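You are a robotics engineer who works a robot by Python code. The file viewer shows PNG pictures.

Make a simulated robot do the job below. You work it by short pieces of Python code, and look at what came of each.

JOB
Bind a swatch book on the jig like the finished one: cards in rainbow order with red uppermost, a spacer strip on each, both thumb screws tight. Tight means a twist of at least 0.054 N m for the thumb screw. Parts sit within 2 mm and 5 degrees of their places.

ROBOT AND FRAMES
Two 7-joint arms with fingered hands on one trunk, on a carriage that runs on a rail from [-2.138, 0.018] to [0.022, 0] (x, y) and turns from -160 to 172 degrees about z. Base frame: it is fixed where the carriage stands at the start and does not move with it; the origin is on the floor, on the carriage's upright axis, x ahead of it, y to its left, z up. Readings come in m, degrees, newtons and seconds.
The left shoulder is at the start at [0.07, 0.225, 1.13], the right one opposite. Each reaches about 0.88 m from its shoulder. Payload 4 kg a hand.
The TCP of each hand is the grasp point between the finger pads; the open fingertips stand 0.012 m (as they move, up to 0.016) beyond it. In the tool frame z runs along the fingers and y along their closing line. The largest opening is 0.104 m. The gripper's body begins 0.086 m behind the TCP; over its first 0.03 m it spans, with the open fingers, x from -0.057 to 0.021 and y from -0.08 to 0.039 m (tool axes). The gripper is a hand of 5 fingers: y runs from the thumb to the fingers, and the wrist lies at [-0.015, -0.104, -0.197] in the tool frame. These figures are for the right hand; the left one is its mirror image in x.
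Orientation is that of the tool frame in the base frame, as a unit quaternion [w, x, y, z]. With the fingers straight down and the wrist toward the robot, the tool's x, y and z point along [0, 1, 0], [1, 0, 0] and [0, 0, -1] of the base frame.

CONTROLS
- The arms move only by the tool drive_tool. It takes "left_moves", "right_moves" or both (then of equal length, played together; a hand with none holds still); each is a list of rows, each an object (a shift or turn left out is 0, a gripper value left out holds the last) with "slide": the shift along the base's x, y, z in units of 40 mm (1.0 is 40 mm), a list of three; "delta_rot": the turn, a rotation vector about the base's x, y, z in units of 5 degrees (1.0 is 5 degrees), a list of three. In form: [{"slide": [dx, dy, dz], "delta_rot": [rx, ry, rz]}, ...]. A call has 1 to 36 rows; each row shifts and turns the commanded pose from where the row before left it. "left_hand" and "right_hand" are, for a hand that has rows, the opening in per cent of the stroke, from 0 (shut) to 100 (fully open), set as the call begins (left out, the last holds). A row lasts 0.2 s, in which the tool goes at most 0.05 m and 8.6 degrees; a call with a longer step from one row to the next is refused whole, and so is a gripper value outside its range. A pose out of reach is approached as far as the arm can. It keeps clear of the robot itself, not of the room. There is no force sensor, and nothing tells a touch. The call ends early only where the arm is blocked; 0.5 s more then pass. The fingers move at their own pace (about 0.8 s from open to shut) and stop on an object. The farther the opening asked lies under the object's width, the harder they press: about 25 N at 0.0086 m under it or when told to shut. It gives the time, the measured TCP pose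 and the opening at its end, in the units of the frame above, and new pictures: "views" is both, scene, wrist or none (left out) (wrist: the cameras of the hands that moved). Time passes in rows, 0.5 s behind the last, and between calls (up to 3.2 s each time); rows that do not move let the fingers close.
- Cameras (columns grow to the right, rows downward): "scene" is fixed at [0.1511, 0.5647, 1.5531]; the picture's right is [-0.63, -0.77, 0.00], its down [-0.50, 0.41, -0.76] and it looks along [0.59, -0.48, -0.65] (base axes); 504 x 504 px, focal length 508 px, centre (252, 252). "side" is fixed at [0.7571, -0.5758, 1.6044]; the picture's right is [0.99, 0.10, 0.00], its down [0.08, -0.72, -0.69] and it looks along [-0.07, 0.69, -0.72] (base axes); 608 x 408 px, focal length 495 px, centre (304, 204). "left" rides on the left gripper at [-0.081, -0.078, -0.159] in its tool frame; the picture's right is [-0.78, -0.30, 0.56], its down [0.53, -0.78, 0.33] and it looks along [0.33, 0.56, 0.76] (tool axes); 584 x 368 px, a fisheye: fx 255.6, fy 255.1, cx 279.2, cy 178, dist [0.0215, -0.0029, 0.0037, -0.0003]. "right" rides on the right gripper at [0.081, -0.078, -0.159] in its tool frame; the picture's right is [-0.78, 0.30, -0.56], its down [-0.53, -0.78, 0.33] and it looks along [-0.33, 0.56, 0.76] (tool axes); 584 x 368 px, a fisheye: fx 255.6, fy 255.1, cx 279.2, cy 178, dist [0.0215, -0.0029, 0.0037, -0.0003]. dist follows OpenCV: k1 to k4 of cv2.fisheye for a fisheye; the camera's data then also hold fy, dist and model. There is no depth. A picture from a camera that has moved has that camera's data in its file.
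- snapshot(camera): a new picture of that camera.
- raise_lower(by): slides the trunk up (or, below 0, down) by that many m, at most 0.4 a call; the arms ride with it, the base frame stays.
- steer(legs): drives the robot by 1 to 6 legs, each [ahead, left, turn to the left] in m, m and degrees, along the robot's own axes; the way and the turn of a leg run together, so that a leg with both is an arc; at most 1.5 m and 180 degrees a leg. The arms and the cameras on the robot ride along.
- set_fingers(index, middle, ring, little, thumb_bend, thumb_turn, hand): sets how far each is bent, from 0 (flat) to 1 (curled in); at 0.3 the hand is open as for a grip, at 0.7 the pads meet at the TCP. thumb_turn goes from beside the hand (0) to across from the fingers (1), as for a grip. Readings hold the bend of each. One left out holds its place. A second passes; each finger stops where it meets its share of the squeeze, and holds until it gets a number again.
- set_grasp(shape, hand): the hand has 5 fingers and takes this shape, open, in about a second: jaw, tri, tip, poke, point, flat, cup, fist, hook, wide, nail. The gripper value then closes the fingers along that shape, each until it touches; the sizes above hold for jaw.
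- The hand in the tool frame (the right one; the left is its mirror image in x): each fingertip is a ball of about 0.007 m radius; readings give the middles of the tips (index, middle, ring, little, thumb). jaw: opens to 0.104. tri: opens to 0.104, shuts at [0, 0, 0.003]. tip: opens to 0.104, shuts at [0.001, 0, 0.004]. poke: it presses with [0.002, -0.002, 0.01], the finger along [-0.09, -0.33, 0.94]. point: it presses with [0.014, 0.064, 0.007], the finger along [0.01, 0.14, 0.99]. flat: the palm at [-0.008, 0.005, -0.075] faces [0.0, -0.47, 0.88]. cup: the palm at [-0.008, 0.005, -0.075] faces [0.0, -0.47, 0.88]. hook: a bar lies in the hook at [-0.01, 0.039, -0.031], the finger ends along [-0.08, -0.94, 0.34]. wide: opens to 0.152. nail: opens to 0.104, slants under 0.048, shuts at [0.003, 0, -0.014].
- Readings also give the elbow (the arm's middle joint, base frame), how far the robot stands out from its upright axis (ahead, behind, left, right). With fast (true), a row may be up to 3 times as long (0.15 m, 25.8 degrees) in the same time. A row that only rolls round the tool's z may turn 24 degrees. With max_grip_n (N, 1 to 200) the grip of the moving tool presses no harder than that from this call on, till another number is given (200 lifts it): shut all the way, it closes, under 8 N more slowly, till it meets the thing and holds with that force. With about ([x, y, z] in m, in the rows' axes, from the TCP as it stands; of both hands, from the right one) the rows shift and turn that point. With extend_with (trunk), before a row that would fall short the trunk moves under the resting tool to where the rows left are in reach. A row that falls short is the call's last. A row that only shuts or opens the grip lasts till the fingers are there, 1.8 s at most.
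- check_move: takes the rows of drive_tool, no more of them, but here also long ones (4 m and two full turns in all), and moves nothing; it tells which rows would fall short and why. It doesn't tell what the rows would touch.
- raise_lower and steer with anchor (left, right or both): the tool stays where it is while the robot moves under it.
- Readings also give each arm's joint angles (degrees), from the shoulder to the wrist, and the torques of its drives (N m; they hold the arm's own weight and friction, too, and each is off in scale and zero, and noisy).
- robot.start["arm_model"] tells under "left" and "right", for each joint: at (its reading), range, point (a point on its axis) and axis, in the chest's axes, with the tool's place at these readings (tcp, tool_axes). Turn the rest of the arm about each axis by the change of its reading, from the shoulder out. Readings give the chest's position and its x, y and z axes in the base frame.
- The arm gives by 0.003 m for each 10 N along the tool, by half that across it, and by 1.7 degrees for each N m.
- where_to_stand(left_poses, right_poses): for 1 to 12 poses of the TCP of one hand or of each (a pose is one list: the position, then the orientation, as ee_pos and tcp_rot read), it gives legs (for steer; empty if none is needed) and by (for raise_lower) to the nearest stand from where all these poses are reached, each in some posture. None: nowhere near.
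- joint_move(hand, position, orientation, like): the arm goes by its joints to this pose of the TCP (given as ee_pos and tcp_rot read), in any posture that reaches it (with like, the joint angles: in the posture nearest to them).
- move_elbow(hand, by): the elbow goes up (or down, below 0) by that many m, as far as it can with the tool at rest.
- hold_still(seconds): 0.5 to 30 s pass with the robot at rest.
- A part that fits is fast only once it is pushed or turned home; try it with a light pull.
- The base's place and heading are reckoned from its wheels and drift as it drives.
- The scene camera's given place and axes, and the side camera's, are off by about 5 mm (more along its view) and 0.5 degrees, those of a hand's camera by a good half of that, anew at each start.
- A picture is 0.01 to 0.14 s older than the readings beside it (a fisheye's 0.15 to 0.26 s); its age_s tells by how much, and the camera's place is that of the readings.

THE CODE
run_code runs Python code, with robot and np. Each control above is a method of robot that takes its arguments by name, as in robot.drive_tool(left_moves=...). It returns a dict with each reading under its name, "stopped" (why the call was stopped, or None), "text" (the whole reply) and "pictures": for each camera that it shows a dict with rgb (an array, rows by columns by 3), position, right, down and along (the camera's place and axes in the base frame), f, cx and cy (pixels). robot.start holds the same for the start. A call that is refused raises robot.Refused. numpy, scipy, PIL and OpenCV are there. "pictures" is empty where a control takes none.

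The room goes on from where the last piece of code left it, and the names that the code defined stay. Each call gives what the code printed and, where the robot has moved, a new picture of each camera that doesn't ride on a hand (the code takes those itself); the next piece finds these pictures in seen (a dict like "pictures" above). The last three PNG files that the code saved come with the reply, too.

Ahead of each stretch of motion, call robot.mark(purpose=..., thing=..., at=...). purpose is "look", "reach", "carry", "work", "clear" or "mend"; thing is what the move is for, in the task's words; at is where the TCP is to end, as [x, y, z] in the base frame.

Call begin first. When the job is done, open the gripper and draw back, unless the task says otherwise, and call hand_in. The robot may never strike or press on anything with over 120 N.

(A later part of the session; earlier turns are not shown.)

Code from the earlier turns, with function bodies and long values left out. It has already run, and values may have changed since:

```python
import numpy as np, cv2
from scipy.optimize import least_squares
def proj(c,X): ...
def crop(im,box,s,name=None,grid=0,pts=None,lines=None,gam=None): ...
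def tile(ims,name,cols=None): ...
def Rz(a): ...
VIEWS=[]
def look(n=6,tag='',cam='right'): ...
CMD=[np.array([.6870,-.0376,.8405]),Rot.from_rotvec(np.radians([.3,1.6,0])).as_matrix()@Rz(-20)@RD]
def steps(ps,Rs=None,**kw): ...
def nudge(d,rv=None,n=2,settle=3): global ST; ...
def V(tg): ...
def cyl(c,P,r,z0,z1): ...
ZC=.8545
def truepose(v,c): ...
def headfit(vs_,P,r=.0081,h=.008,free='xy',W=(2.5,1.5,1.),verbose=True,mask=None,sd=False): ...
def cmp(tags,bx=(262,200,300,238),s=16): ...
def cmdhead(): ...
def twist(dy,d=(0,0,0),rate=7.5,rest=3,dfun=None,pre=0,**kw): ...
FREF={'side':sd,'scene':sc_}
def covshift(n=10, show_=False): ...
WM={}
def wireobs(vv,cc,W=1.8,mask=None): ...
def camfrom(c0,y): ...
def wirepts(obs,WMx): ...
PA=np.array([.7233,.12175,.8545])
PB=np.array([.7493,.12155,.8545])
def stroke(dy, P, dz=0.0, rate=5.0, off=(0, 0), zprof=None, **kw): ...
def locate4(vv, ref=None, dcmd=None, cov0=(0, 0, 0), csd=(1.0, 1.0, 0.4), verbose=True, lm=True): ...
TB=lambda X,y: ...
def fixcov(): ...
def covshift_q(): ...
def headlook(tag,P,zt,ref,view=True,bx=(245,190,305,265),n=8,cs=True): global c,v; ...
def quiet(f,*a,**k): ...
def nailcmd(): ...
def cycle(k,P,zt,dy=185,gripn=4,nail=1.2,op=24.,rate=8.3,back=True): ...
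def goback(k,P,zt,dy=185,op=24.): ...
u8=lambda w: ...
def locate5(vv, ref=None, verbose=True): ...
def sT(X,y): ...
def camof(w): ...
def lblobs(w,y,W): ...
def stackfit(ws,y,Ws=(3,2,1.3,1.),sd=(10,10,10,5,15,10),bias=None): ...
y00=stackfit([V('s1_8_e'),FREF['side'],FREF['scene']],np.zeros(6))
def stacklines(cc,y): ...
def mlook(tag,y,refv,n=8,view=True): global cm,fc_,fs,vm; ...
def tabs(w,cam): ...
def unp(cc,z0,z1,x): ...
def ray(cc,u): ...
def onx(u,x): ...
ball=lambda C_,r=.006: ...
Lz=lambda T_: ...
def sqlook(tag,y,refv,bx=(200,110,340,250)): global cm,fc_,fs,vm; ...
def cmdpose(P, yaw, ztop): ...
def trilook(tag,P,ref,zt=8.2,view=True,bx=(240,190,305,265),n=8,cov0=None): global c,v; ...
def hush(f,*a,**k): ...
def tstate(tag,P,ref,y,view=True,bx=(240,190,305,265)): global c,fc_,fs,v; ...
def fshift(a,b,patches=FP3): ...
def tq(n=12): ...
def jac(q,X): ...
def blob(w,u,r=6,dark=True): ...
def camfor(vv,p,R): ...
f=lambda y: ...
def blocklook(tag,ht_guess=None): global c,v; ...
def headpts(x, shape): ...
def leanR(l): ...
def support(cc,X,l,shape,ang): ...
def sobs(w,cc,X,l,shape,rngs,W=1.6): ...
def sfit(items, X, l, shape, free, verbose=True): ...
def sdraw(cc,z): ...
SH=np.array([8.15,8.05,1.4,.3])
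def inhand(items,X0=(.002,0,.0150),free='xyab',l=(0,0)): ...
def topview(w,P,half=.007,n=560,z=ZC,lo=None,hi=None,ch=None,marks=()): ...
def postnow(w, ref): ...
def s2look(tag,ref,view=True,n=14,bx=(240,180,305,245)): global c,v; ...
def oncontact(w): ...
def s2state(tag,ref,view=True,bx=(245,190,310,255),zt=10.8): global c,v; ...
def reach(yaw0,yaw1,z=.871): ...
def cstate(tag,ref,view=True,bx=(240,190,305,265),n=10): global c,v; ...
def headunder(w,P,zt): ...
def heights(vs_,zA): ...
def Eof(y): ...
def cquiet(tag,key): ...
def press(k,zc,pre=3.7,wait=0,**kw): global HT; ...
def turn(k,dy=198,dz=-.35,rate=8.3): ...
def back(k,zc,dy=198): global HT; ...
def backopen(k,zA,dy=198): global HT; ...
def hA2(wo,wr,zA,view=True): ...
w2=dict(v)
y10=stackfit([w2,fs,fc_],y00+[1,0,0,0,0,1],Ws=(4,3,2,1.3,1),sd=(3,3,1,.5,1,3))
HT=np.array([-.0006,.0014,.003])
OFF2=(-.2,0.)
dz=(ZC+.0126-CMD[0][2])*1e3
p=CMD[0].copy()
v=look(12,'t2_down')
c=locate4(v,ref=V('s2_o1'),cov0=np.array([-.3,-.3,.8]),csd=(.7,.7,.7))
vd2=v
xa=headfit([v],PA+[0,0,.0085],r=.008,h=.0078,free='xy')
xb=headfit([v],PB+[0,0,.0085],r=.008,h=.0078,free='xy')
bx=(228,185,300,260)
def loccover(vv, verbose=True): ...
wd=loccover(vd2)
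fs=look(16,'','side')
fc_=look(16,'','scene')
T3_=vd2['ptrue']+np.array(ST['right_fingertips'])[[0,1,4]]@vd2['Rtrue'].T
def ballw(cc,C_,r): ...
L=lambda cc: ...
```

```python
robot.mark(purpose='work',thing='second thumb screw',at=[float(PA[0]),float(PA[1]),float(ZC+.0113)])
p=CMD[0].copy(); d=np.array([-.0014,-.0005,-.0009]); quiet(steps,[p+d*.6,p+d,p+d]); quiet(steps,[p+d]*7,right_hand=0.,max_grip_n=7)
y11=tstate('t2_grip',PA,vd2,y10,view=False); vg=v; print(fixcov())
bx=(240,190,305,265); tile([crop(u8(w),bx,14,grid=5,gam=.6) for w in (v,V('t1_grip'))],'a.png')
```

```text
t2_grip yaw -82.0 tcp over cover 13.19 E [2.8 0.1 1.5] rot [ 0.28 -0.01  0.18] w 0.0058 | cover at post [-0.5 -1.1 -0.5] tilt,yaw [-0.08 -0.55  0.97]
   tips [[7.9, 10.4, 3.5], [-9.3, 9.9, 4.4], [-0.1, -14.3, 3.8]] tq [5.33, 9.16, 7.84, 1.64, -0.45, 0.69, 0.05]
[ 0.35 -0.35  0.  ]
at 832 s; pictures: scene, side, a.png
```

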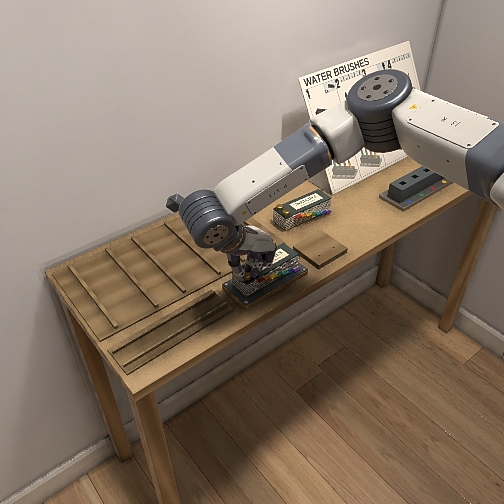

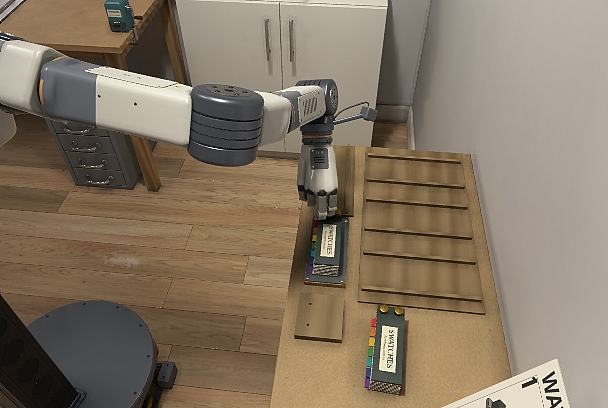

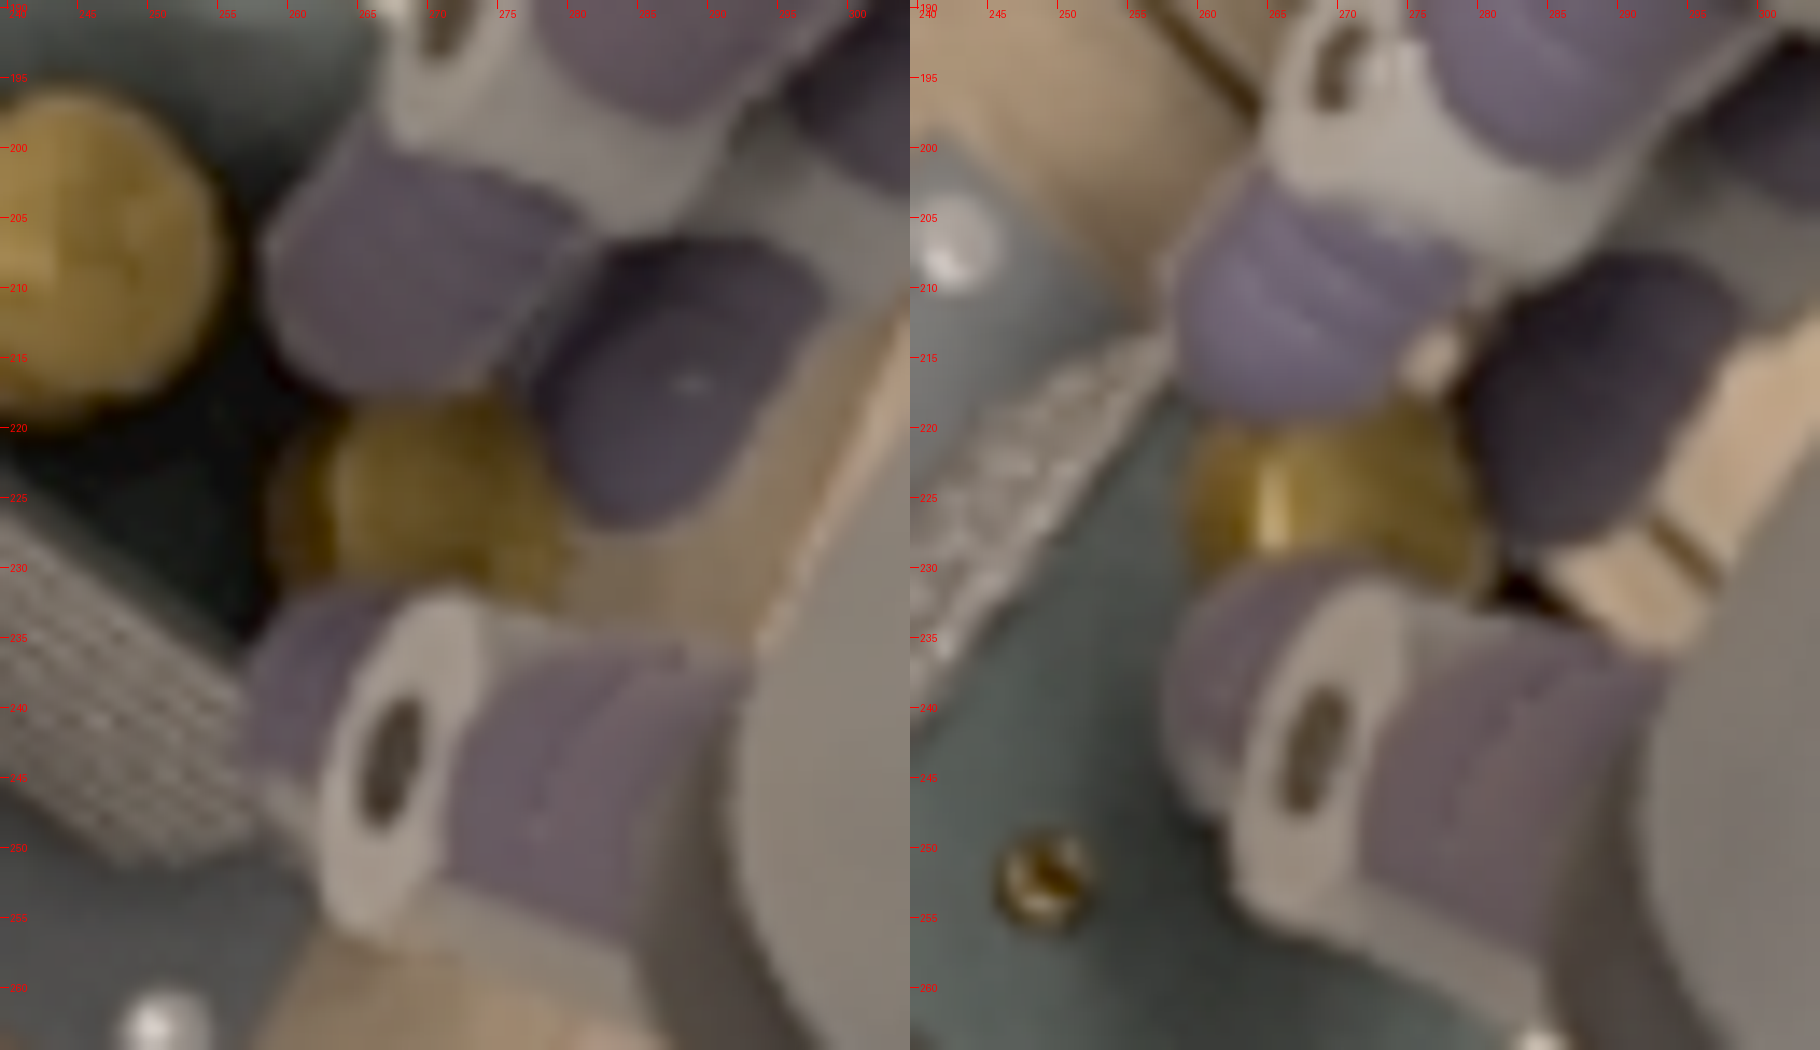

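```python
quiet(steps,[CMD[0]]*3,right_hand=0.,max_grip_n=14); y11=tstate('t2_g14',PA,vg,y11,view=False); va=v
quiet(twist,-28,rate=5); y12=tstate('t2_a',PA,va,y11); fshift(va,v); print(fixcov())
```

```text
t2_g14 yaw -82.0 tcp over cover 13.13 E [ 2.8 -0.1  1.4] rot [ 0.29 -0.08  0.21] w 0.0059 | cover at post [-0.5 -1.2 -0.6] tilt,yaw [-0.05 -0.42  0.97]
   tips [[9.1, 8.6, 4.5], [-9.3, 9.9, 4.4], [0.6, -13.7, 2.7]] tq [5.91, 9.3, 8.44, 1.97, -0.43, 0.62, -0.04]
t2_a yaw -110.0 tcp over cover 13.39 E [ 2.8 -0.4  1.7] rot [ 0.33 -0.15  0.22] w 0.0063 | cover at post [-0.4 -1.1 -0.1] tilt,yaw [ 0.06 -0.07  0.87]
   tips [[9.1, 8.6, 4.5], [-9.3, 9.9, 4.4], [-0.7, -13.2, 2.7]] tq [6.42, 9.12, 7.67, 2.01, -0.25, 0.67, -0.11]
   finger shift px {'thumb eye': ([0.09, -0.04], 0.99), 'thumb tip': ([0.21, 0.32], 0.85), 'index': ([-0.08, 0.32], 0.94), 'middle': ([-0.08, 0.11], 0.86)}
[ 0.69 -0.76  0.  ]
at 836 s; pictures: scene, side, a.png
```

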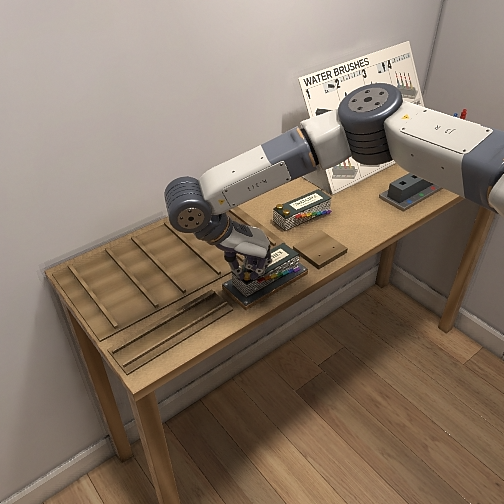

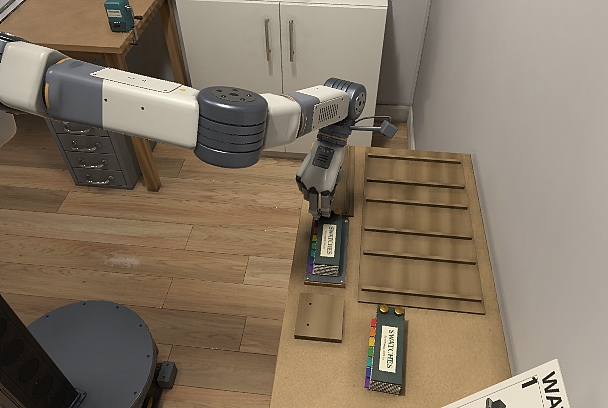

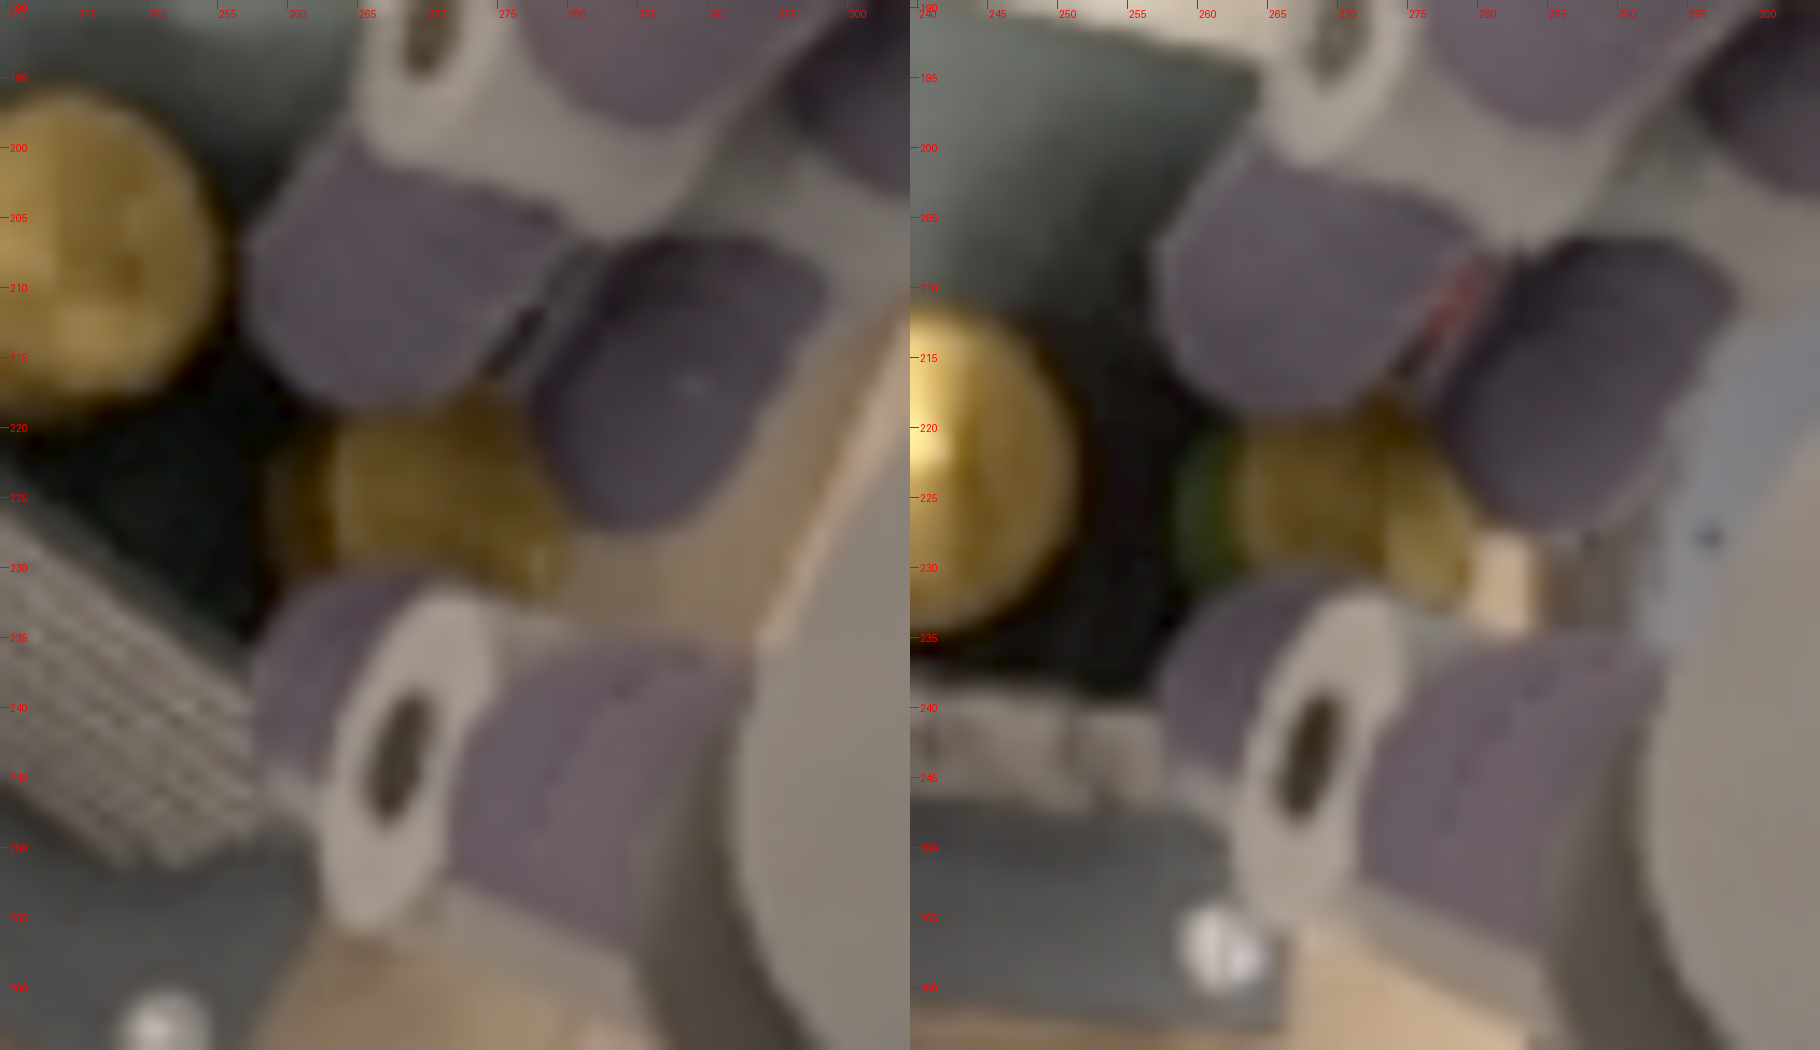

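```python
va=v; quiet(twist,-30,d=(0,.3,0),rate=6); y13=tstate('t2_b',PA,va,y12); fshift(va,v); print(fixcov())
```

```text
t2_b yaw -140.0 tcp over cover 14.40 E [3.3 0.3 2.7] rot [ 0.28 -0.29  0.41] w 0.007 | cover at post [-0.  -0.4  0.6] tilt,yaw [ 0.39 -0.22  0.53]
   tips [[8.4, 6.9, 2.8], [-7.5, 10.0, 4.5], [0.0, -12.1, 3.2]] tq [6.41, 9.25, 7.01, 1.2, -0.04, 0.66, -0.01]
   finger shift px {'thumb eye': ([0.32, -0.51], 0.99), 'thumb tip': ([0.66, -1.02], 0.66), 'index': ([0.61, 0.41], 0.89), 'middle': ([0.33, 0.14], 0.88)}
[0.595 0.035 0.   ]
at 838 s; pictures: scene, side, a.png
```

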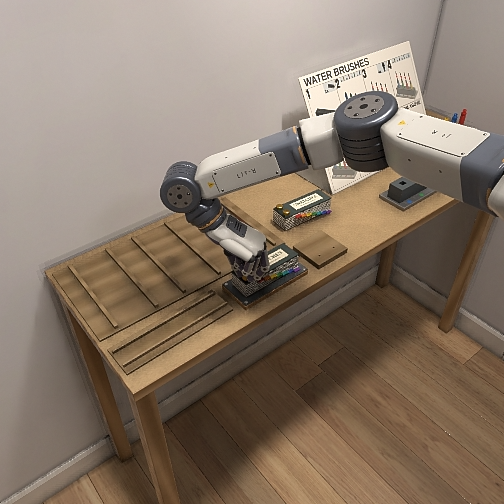

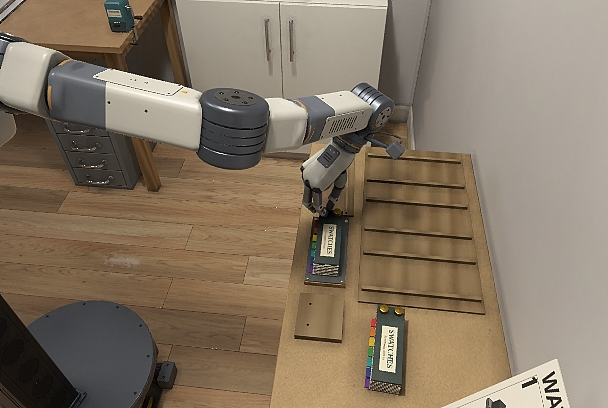

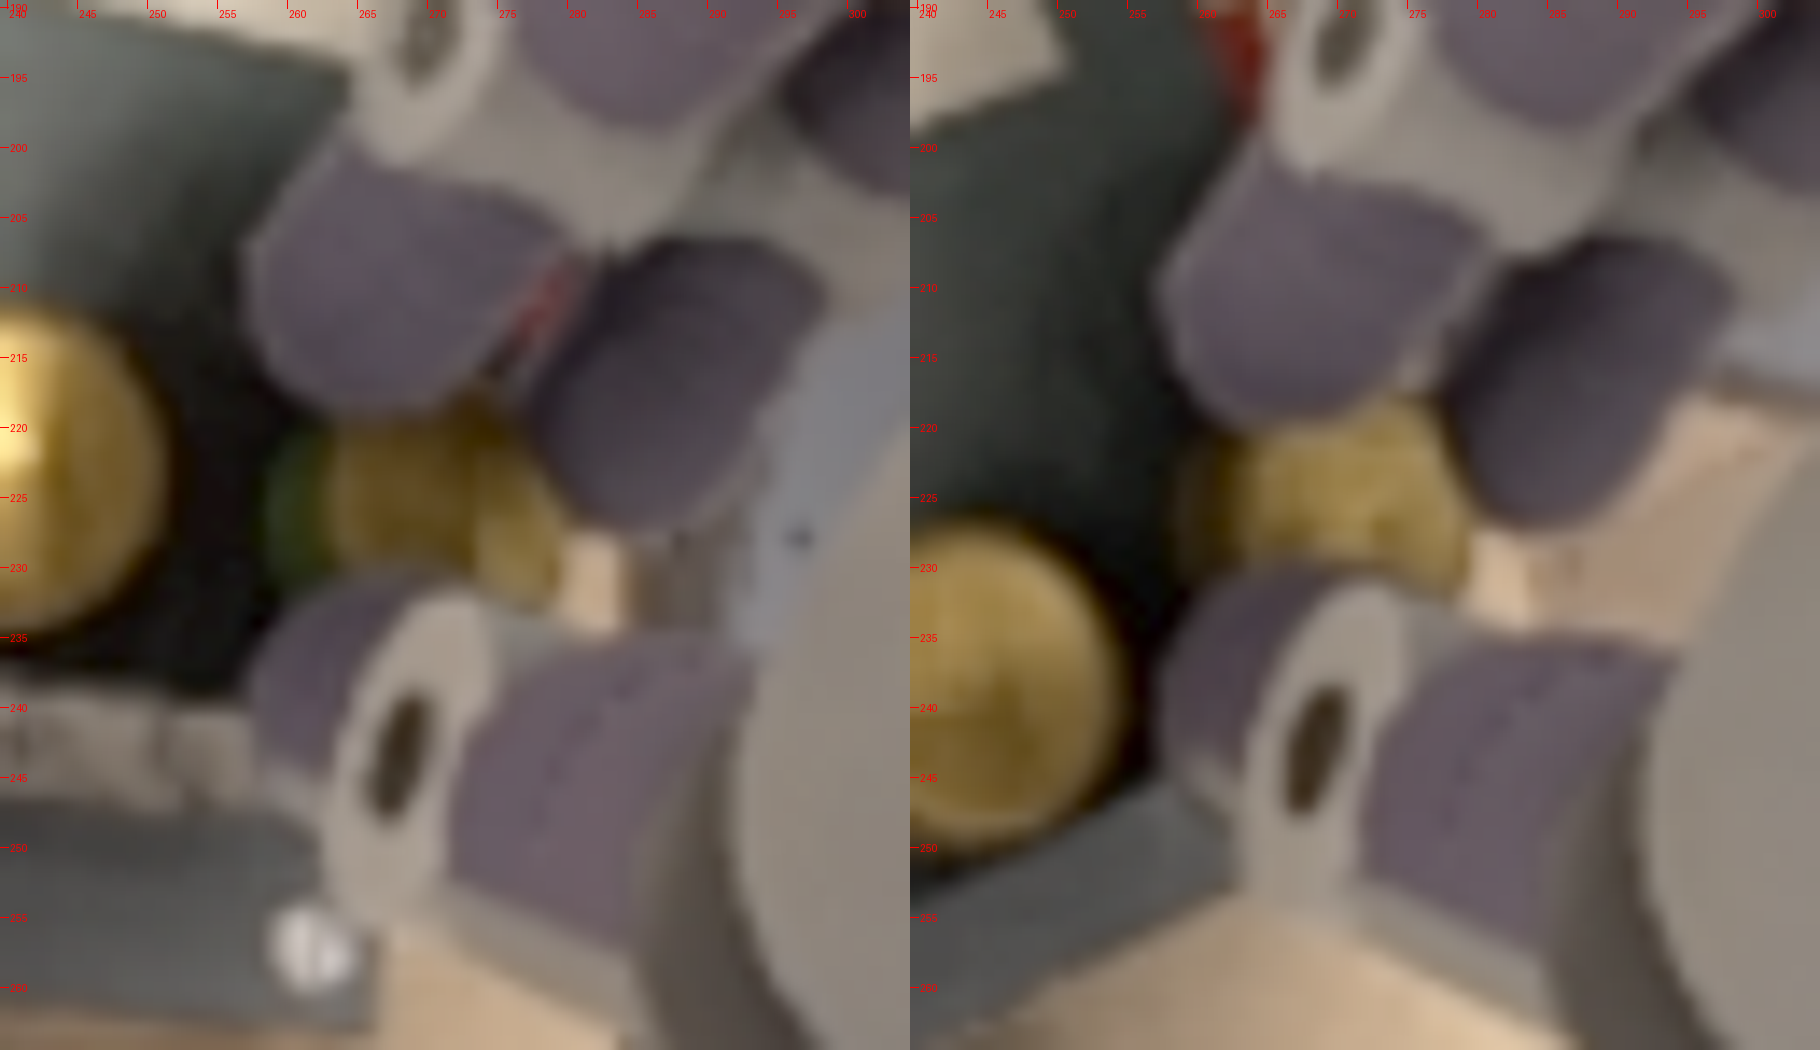

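```python
def wrench(dt,J,sg=np.array([.3,.3,.3,.25,.04,.04,.03])):
    M_=np.vstack([J/sg[:,None],np.diag([1/1.5,1/1.5,1/50,1/.04,1/.04,1/5])]); w_=np.linalg.lstsq(M_,np.r_[dt/sg,np.zeros(6)],rcond=None)[0]; print('dtau',dt.round(3),'wrench',w_.round(3),'sd',np.sqrt(np.diag(np.linalg.inv(M_.T@M_))).round(3)[[2,5]],'res',(J@w_-dt).round(2)); return w_
vb=v; tL=tq(8); J=jac(np.array(ST['right_joint angles']),PA+[0,0,.008])
quiet(steps,[CMD[0]+[0,0,.0008]]*4,right_hand=19.,max_grip_n=30); y14=tstate('t2_bo',PA,vb,y13); tF=tq(8); wrench(tL-tF,J); print(J.round(3))
```

```text
tq [ 5.921  8.774  7.092  1.823  0.067  0.462 -0.059] sd [0.226 0.276 0.212 0.42  0.035 0.024 0.027] clock 842.2 w 0.0065
t2_bo yaw -140.0 tcp over cover 14.66 E [3.5 0.6 2.2] rot [ 0.3  -0.28 -0.04] w 0.0202 | cover at post [-0.  -0.4  0.7] tilt,yaw [ 0.48 -0.23  0.54]
   tips [[7.6, 17.4, 4.5], [-8.5, 17.1, 3.8], [0.0, -17.9, 3.4]] tq [6.7, 9.49, 7.89, 1.54, 0.06, 0.78, -0.06]
tq [ 6.39   9.567  7.699  1.447  0.024  0.751 -0.045] sd [0.235 0.253 0.263 0.263 0.047 0.046 0.031] clock 847.8 w 0.0202
dtau [-0.469 -0.794 -0.606  0.375  0.044 -0.289 -0.014] wrench [-0.21   0.19  -2.576 -0.001 -0.005 -0.015] sd [0.523 0.04 ] res [-0.08 -0.14  0.18 -0.27  0.    0.   -0.  ]
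[[ 0.094  0.346  0.23   0.965 -0.262  0.   ]
 [ 0.333 -0.379  0.311 -0.195 -0.719 -0.667]
 [ 0.069  0.296  0.182  0.981 -0.155 -0.12 ]
 [-0.232  0.171 -0.015  0.163  0.302  0.939]
 [-0.178  0.141  0.008  0.575  0.744 -0.339]
 [-0.121 -0.163  0.107 -0.758  0.641  0.121]
 [ 0.016 -0.036  0.008 -0.459 -0.392 -0.797]]
at 848 s; pictures: scene, side, a.png
```

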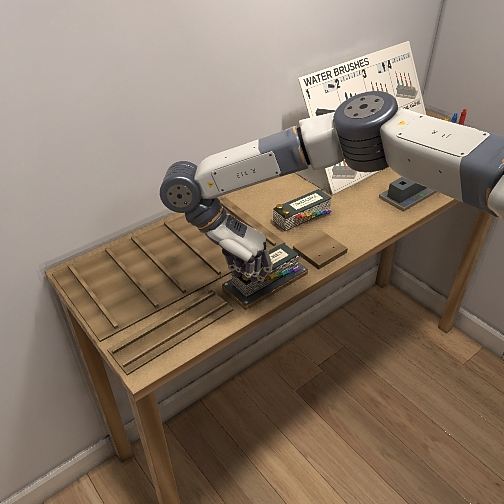

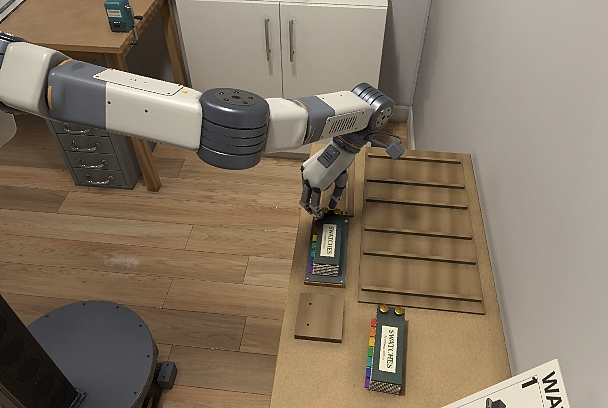

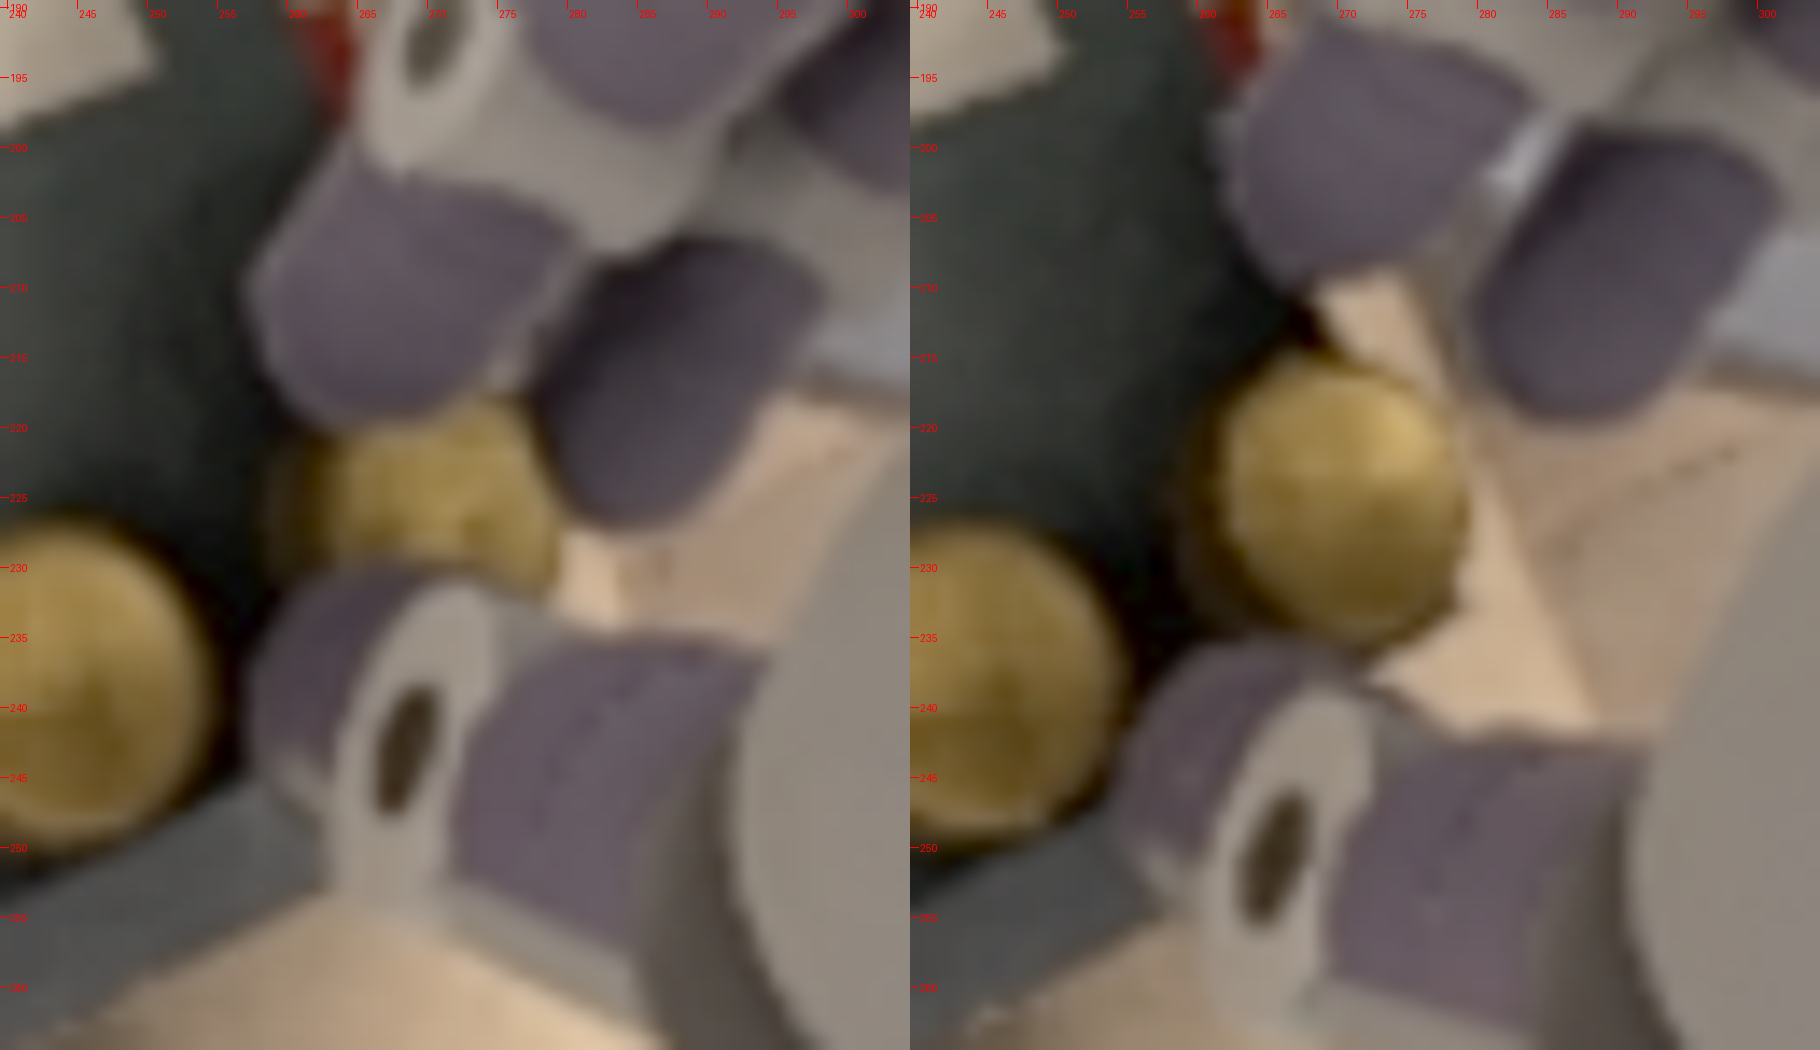

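```python
vbo=v; quiet(twist,62,d=(0,-.2,-1.3),rate=8.3)
v=look(12,'t2_r7'); v['cmd']=(CMD[0].copy(),CMD[1].copy()); c=locate5(v,ref=vg,verbose=False); vr7=v
print('tcp over cover',(v['ptrue'][2]-ZC)*1e3,'E',((v['ptrue']+v['Rtrue']@HT-cmdhead())*1e3).round(1))
za=sfit([(vbo,vbo['pnp'],[(-60,50,1)]),(vr7,vr7['pnp'],[(-200,-40,-1)])],PA+[0,-.001,.0088],[0,0],SH,'xyz'); zb=sfit([(vbo,vbo['pnp'],[(-200,60,-1)]),(vr7,vr7['pnp'],[(0,354,-1)])],PB+[0,0,.0088],[0,0],SH,'xyz')
xa,xb=heights([vbo,vr7],8.8); print('in tool',(v['Rtrue'].T@(xa[:3]-v['ptrue'])*1e3).round(2))
tile([crop(u8(w),(225,190,295,258),14,grid=5,gam=.6,lines=sdraw(w['pnp'],za)+sdraw(w['pnp'],zb)) for w in (vbo,vr7)],'a.png')
```

```text
tcp over cover 11.71020282037949 E [3.3 0.9 0.5]
[723.46 121.63 864.26   0.     0.     8.15   8.05   1.4    0.3 ] sd [0.11 0.1  0.17] n [15, 22] rms px 0.35
[749.1  121.14 863.01   0.     0.     8.15   8.05   1.4    0.3 ] sd [0.06 0.05 0.11] n [32, 54] rms px 0.24
A [0.28 0.04 9.33] B [-0.3  -0.44  7.89] diff 1.44
in tool [-1.17  1.33  2.38]
at 850 s; pictures: scene, side, a.png
```

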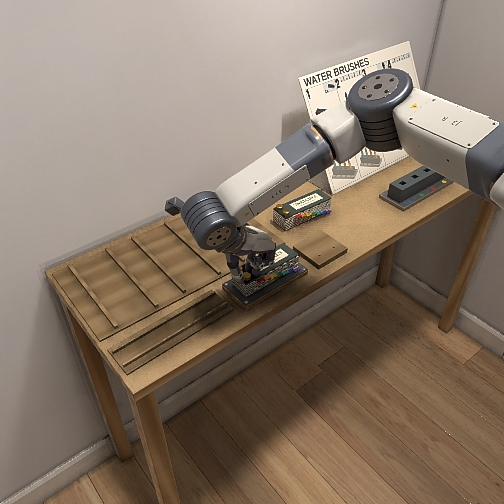

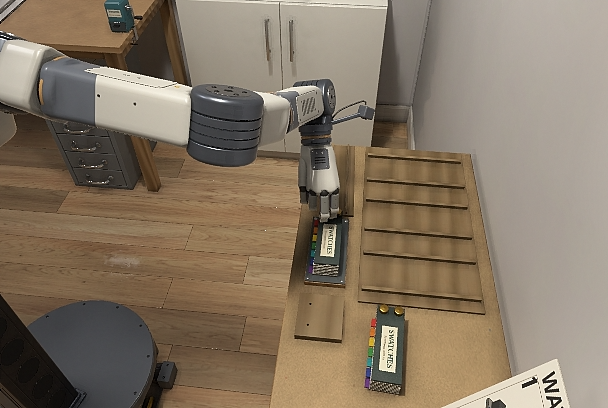

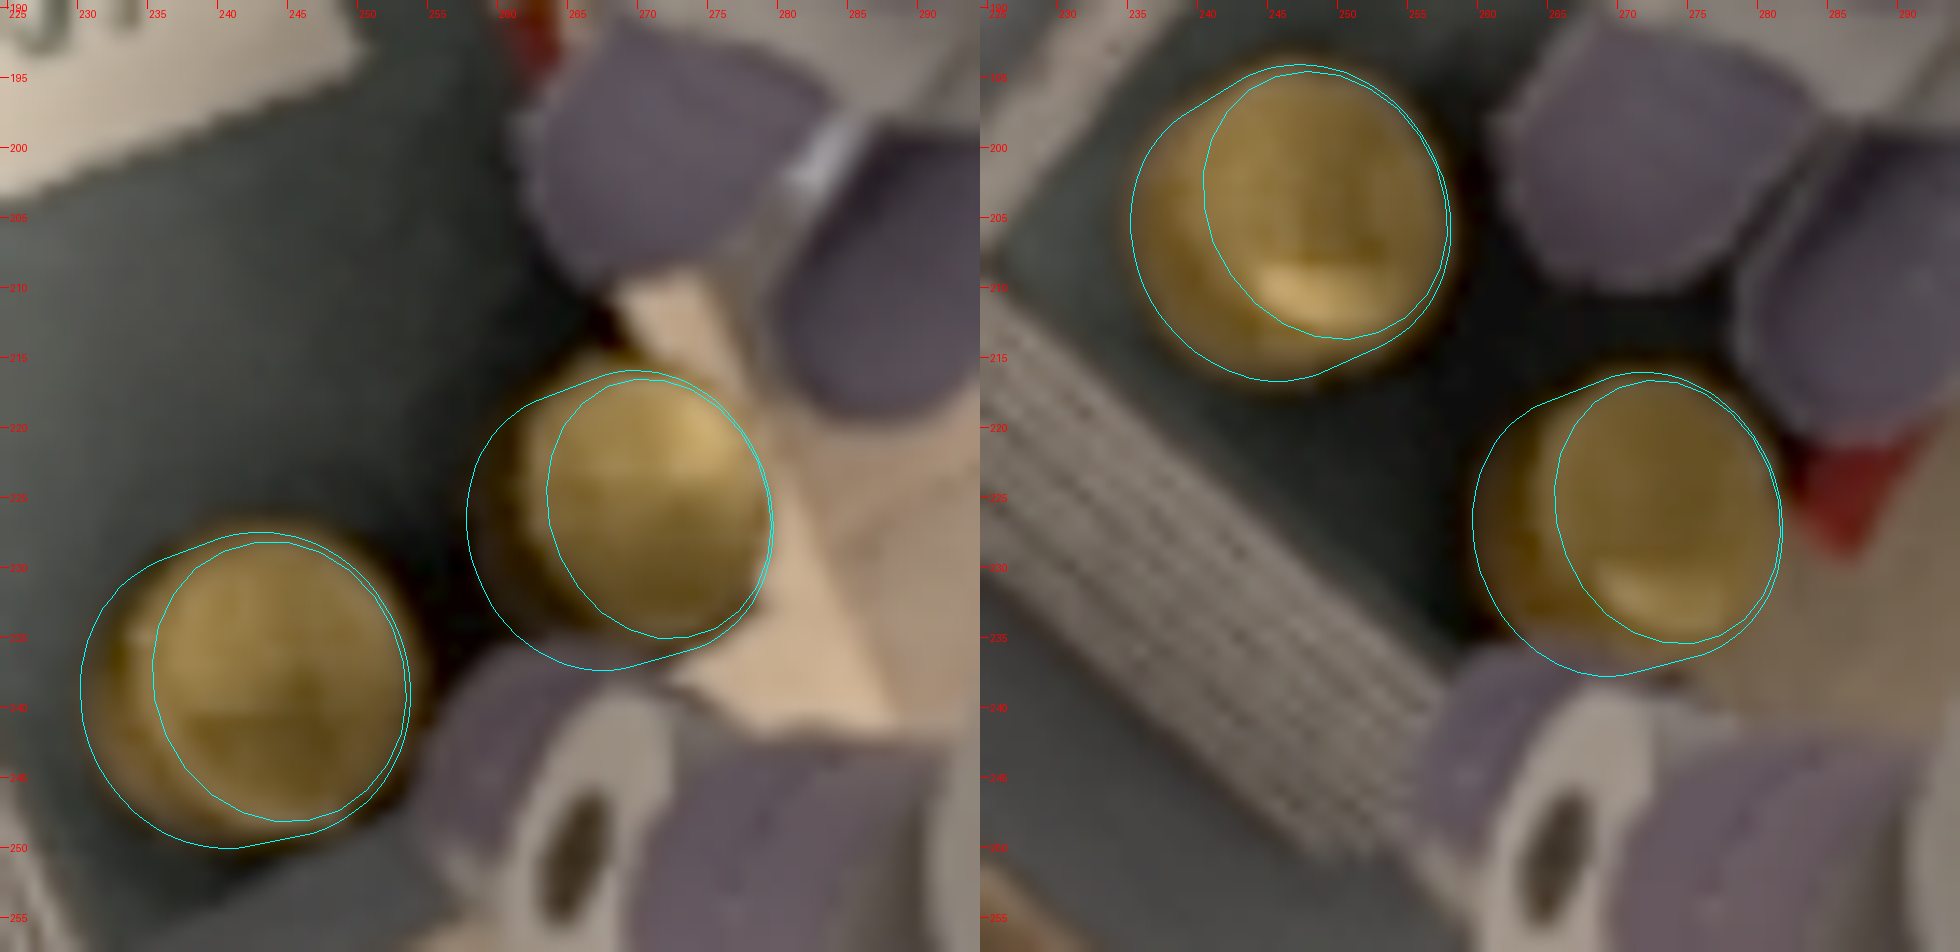

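```python
import inspect
v=look(10,'res_0'); v['cmd']=(CMD[0].copy(),CMD[1].copy())
fs=look(6,'','side'); fc_=look(6,'','scene')
from PIL import Image
Image.fromarray(u8(v)).resize((1168,736),Image.LANCZOS).save('a.png')
Image.fromarray(u8(fs)).resize((1216,816),Image.LANCZOS).save('b.png')
Image.fromarray(u8(fc_)).resize((1008,1008),Image.LANCZOS).save('c.png')
print([x['tag'] for x in VIEWS][-70:])
```

```text
['s1_6_r', 's1_7_e', 's1_7_o', 's1_7_r', 's1_8_e', 's1_8_o', 's1_8_r', 's1_9_e', 'm0', 'm1', 'm2', 'm2b', 'sq_hover', 'sq_pre', 'sq_1', 'sq_2', 't1_hover', 't1_down', 't1_grip', 't1_a', 't1_a', 't1_b', 't1_b2', 't1_c', 't1_o', 'sq_3', 's2_hover', 's2_down', 's2_grip', 's2_lift', 's2_over', 's2_near', 's2_near2', 's2_in1', 's2_in2', 's2_in3', 's2_e1', 's2_o1', 't2_hover', 't2_closed', 't2_p1', 't2_1a', 't2_1e', 't2_1o', 't2_1r', 't2_2_p', 't2_2_e', 't2_2_o', 't2_2_r', 't2_3_p', 't2_3_e', 't2_3_r', 't2_4_p', 't2_4_e', 't2_4_o', 't2_4_r', 't2_5_p', 't2_5_e', 't2_5_r', 't2_6_p', 't2_6_e', 't2_6_r', 't2_down', 't2_grip', 't2_g14', 't2_a', 't2_b', 't2_bo', 't2_r7', 'res_0']
at 850 s; pictures: a.png, b.png, c.png
```

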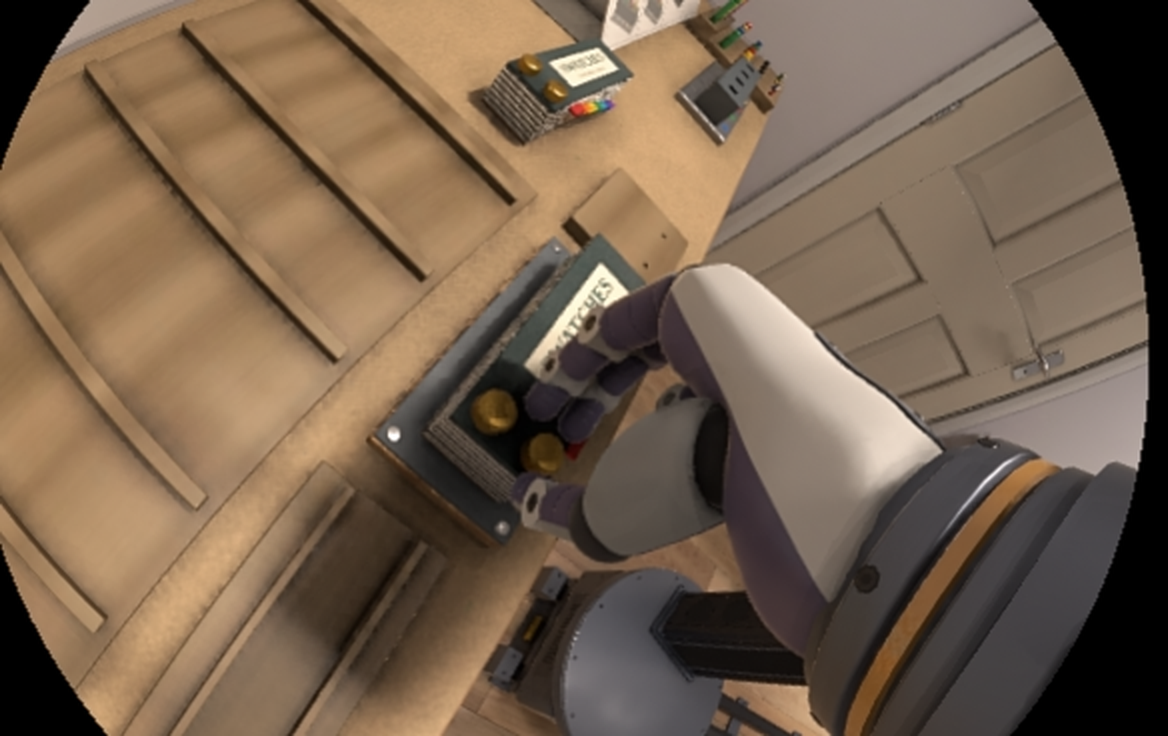

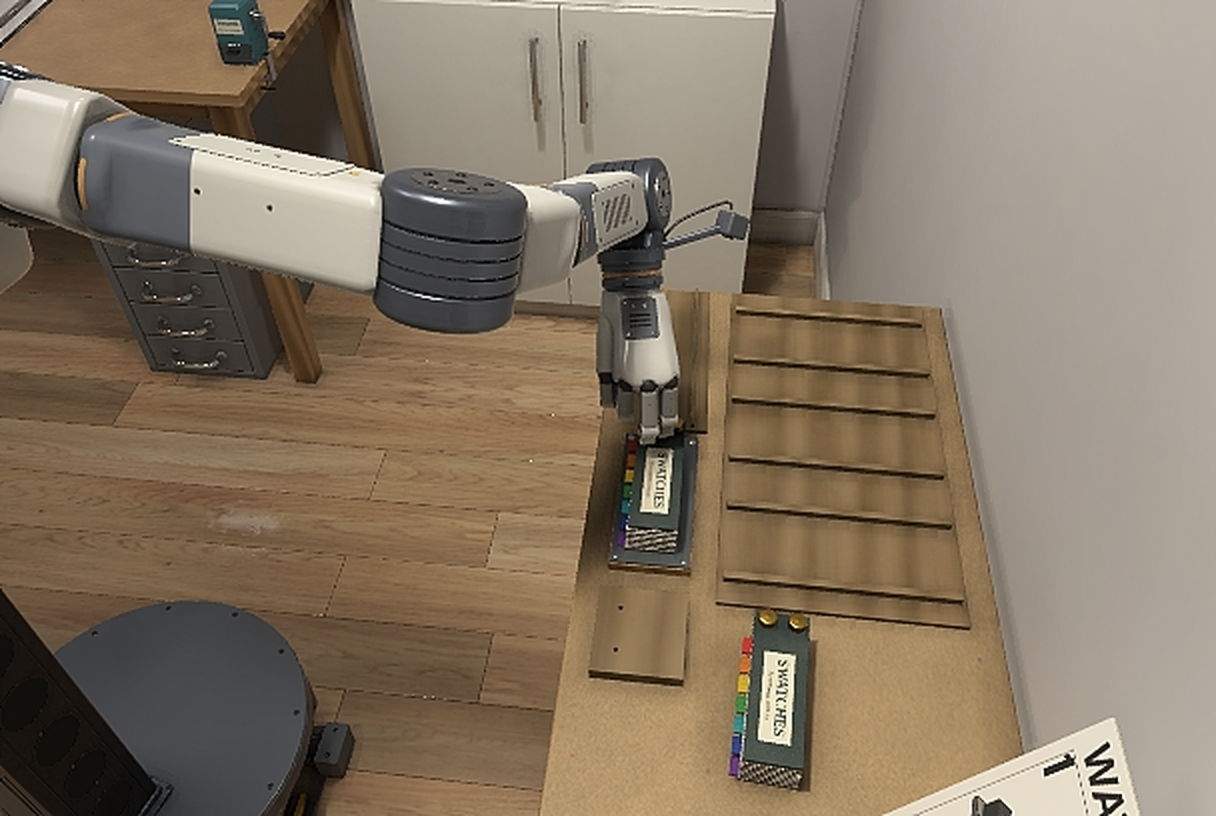

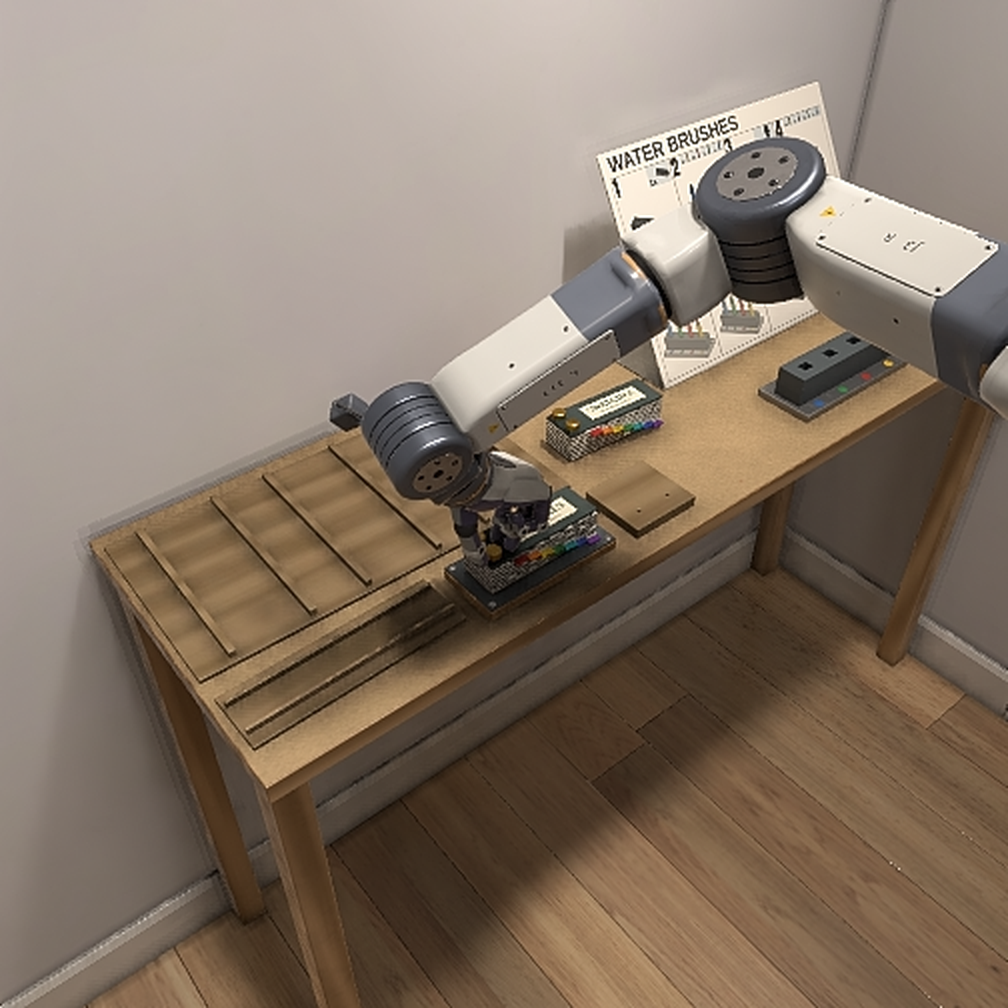

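```python
robot.mark(purpose='work',thing='second thumb screw',at=[.7233,.1218,.8662])
p=CMD[0].copy()
quiet(steps,[p]*7,right_hand=0.,max_grip_n=7)
y15=tstate('t2_8g',PA,V('t2_g14'),y14)
print(ST['clock'])
```

```text
t2_8g yaw -78.0 tcp over cover 11.74 E [3.5 0.7 0.5] rot [0.3  0.02 0.14] w 0.0106 | cover at post [-0.1 -1.  -0.2] tilt,yaw [ 0.32 -0.48  0.74]
   tips [[8.7, 10.0, 3.3], [-9.4, 12.8, 4.2], [0.0, -12.7, 2.6]] tq [4.78, 9.38, 8.53, 1.38, -0.49, 0.79, 0.02]
852.3
at 852 s; pictures: scene, side, a.png
```

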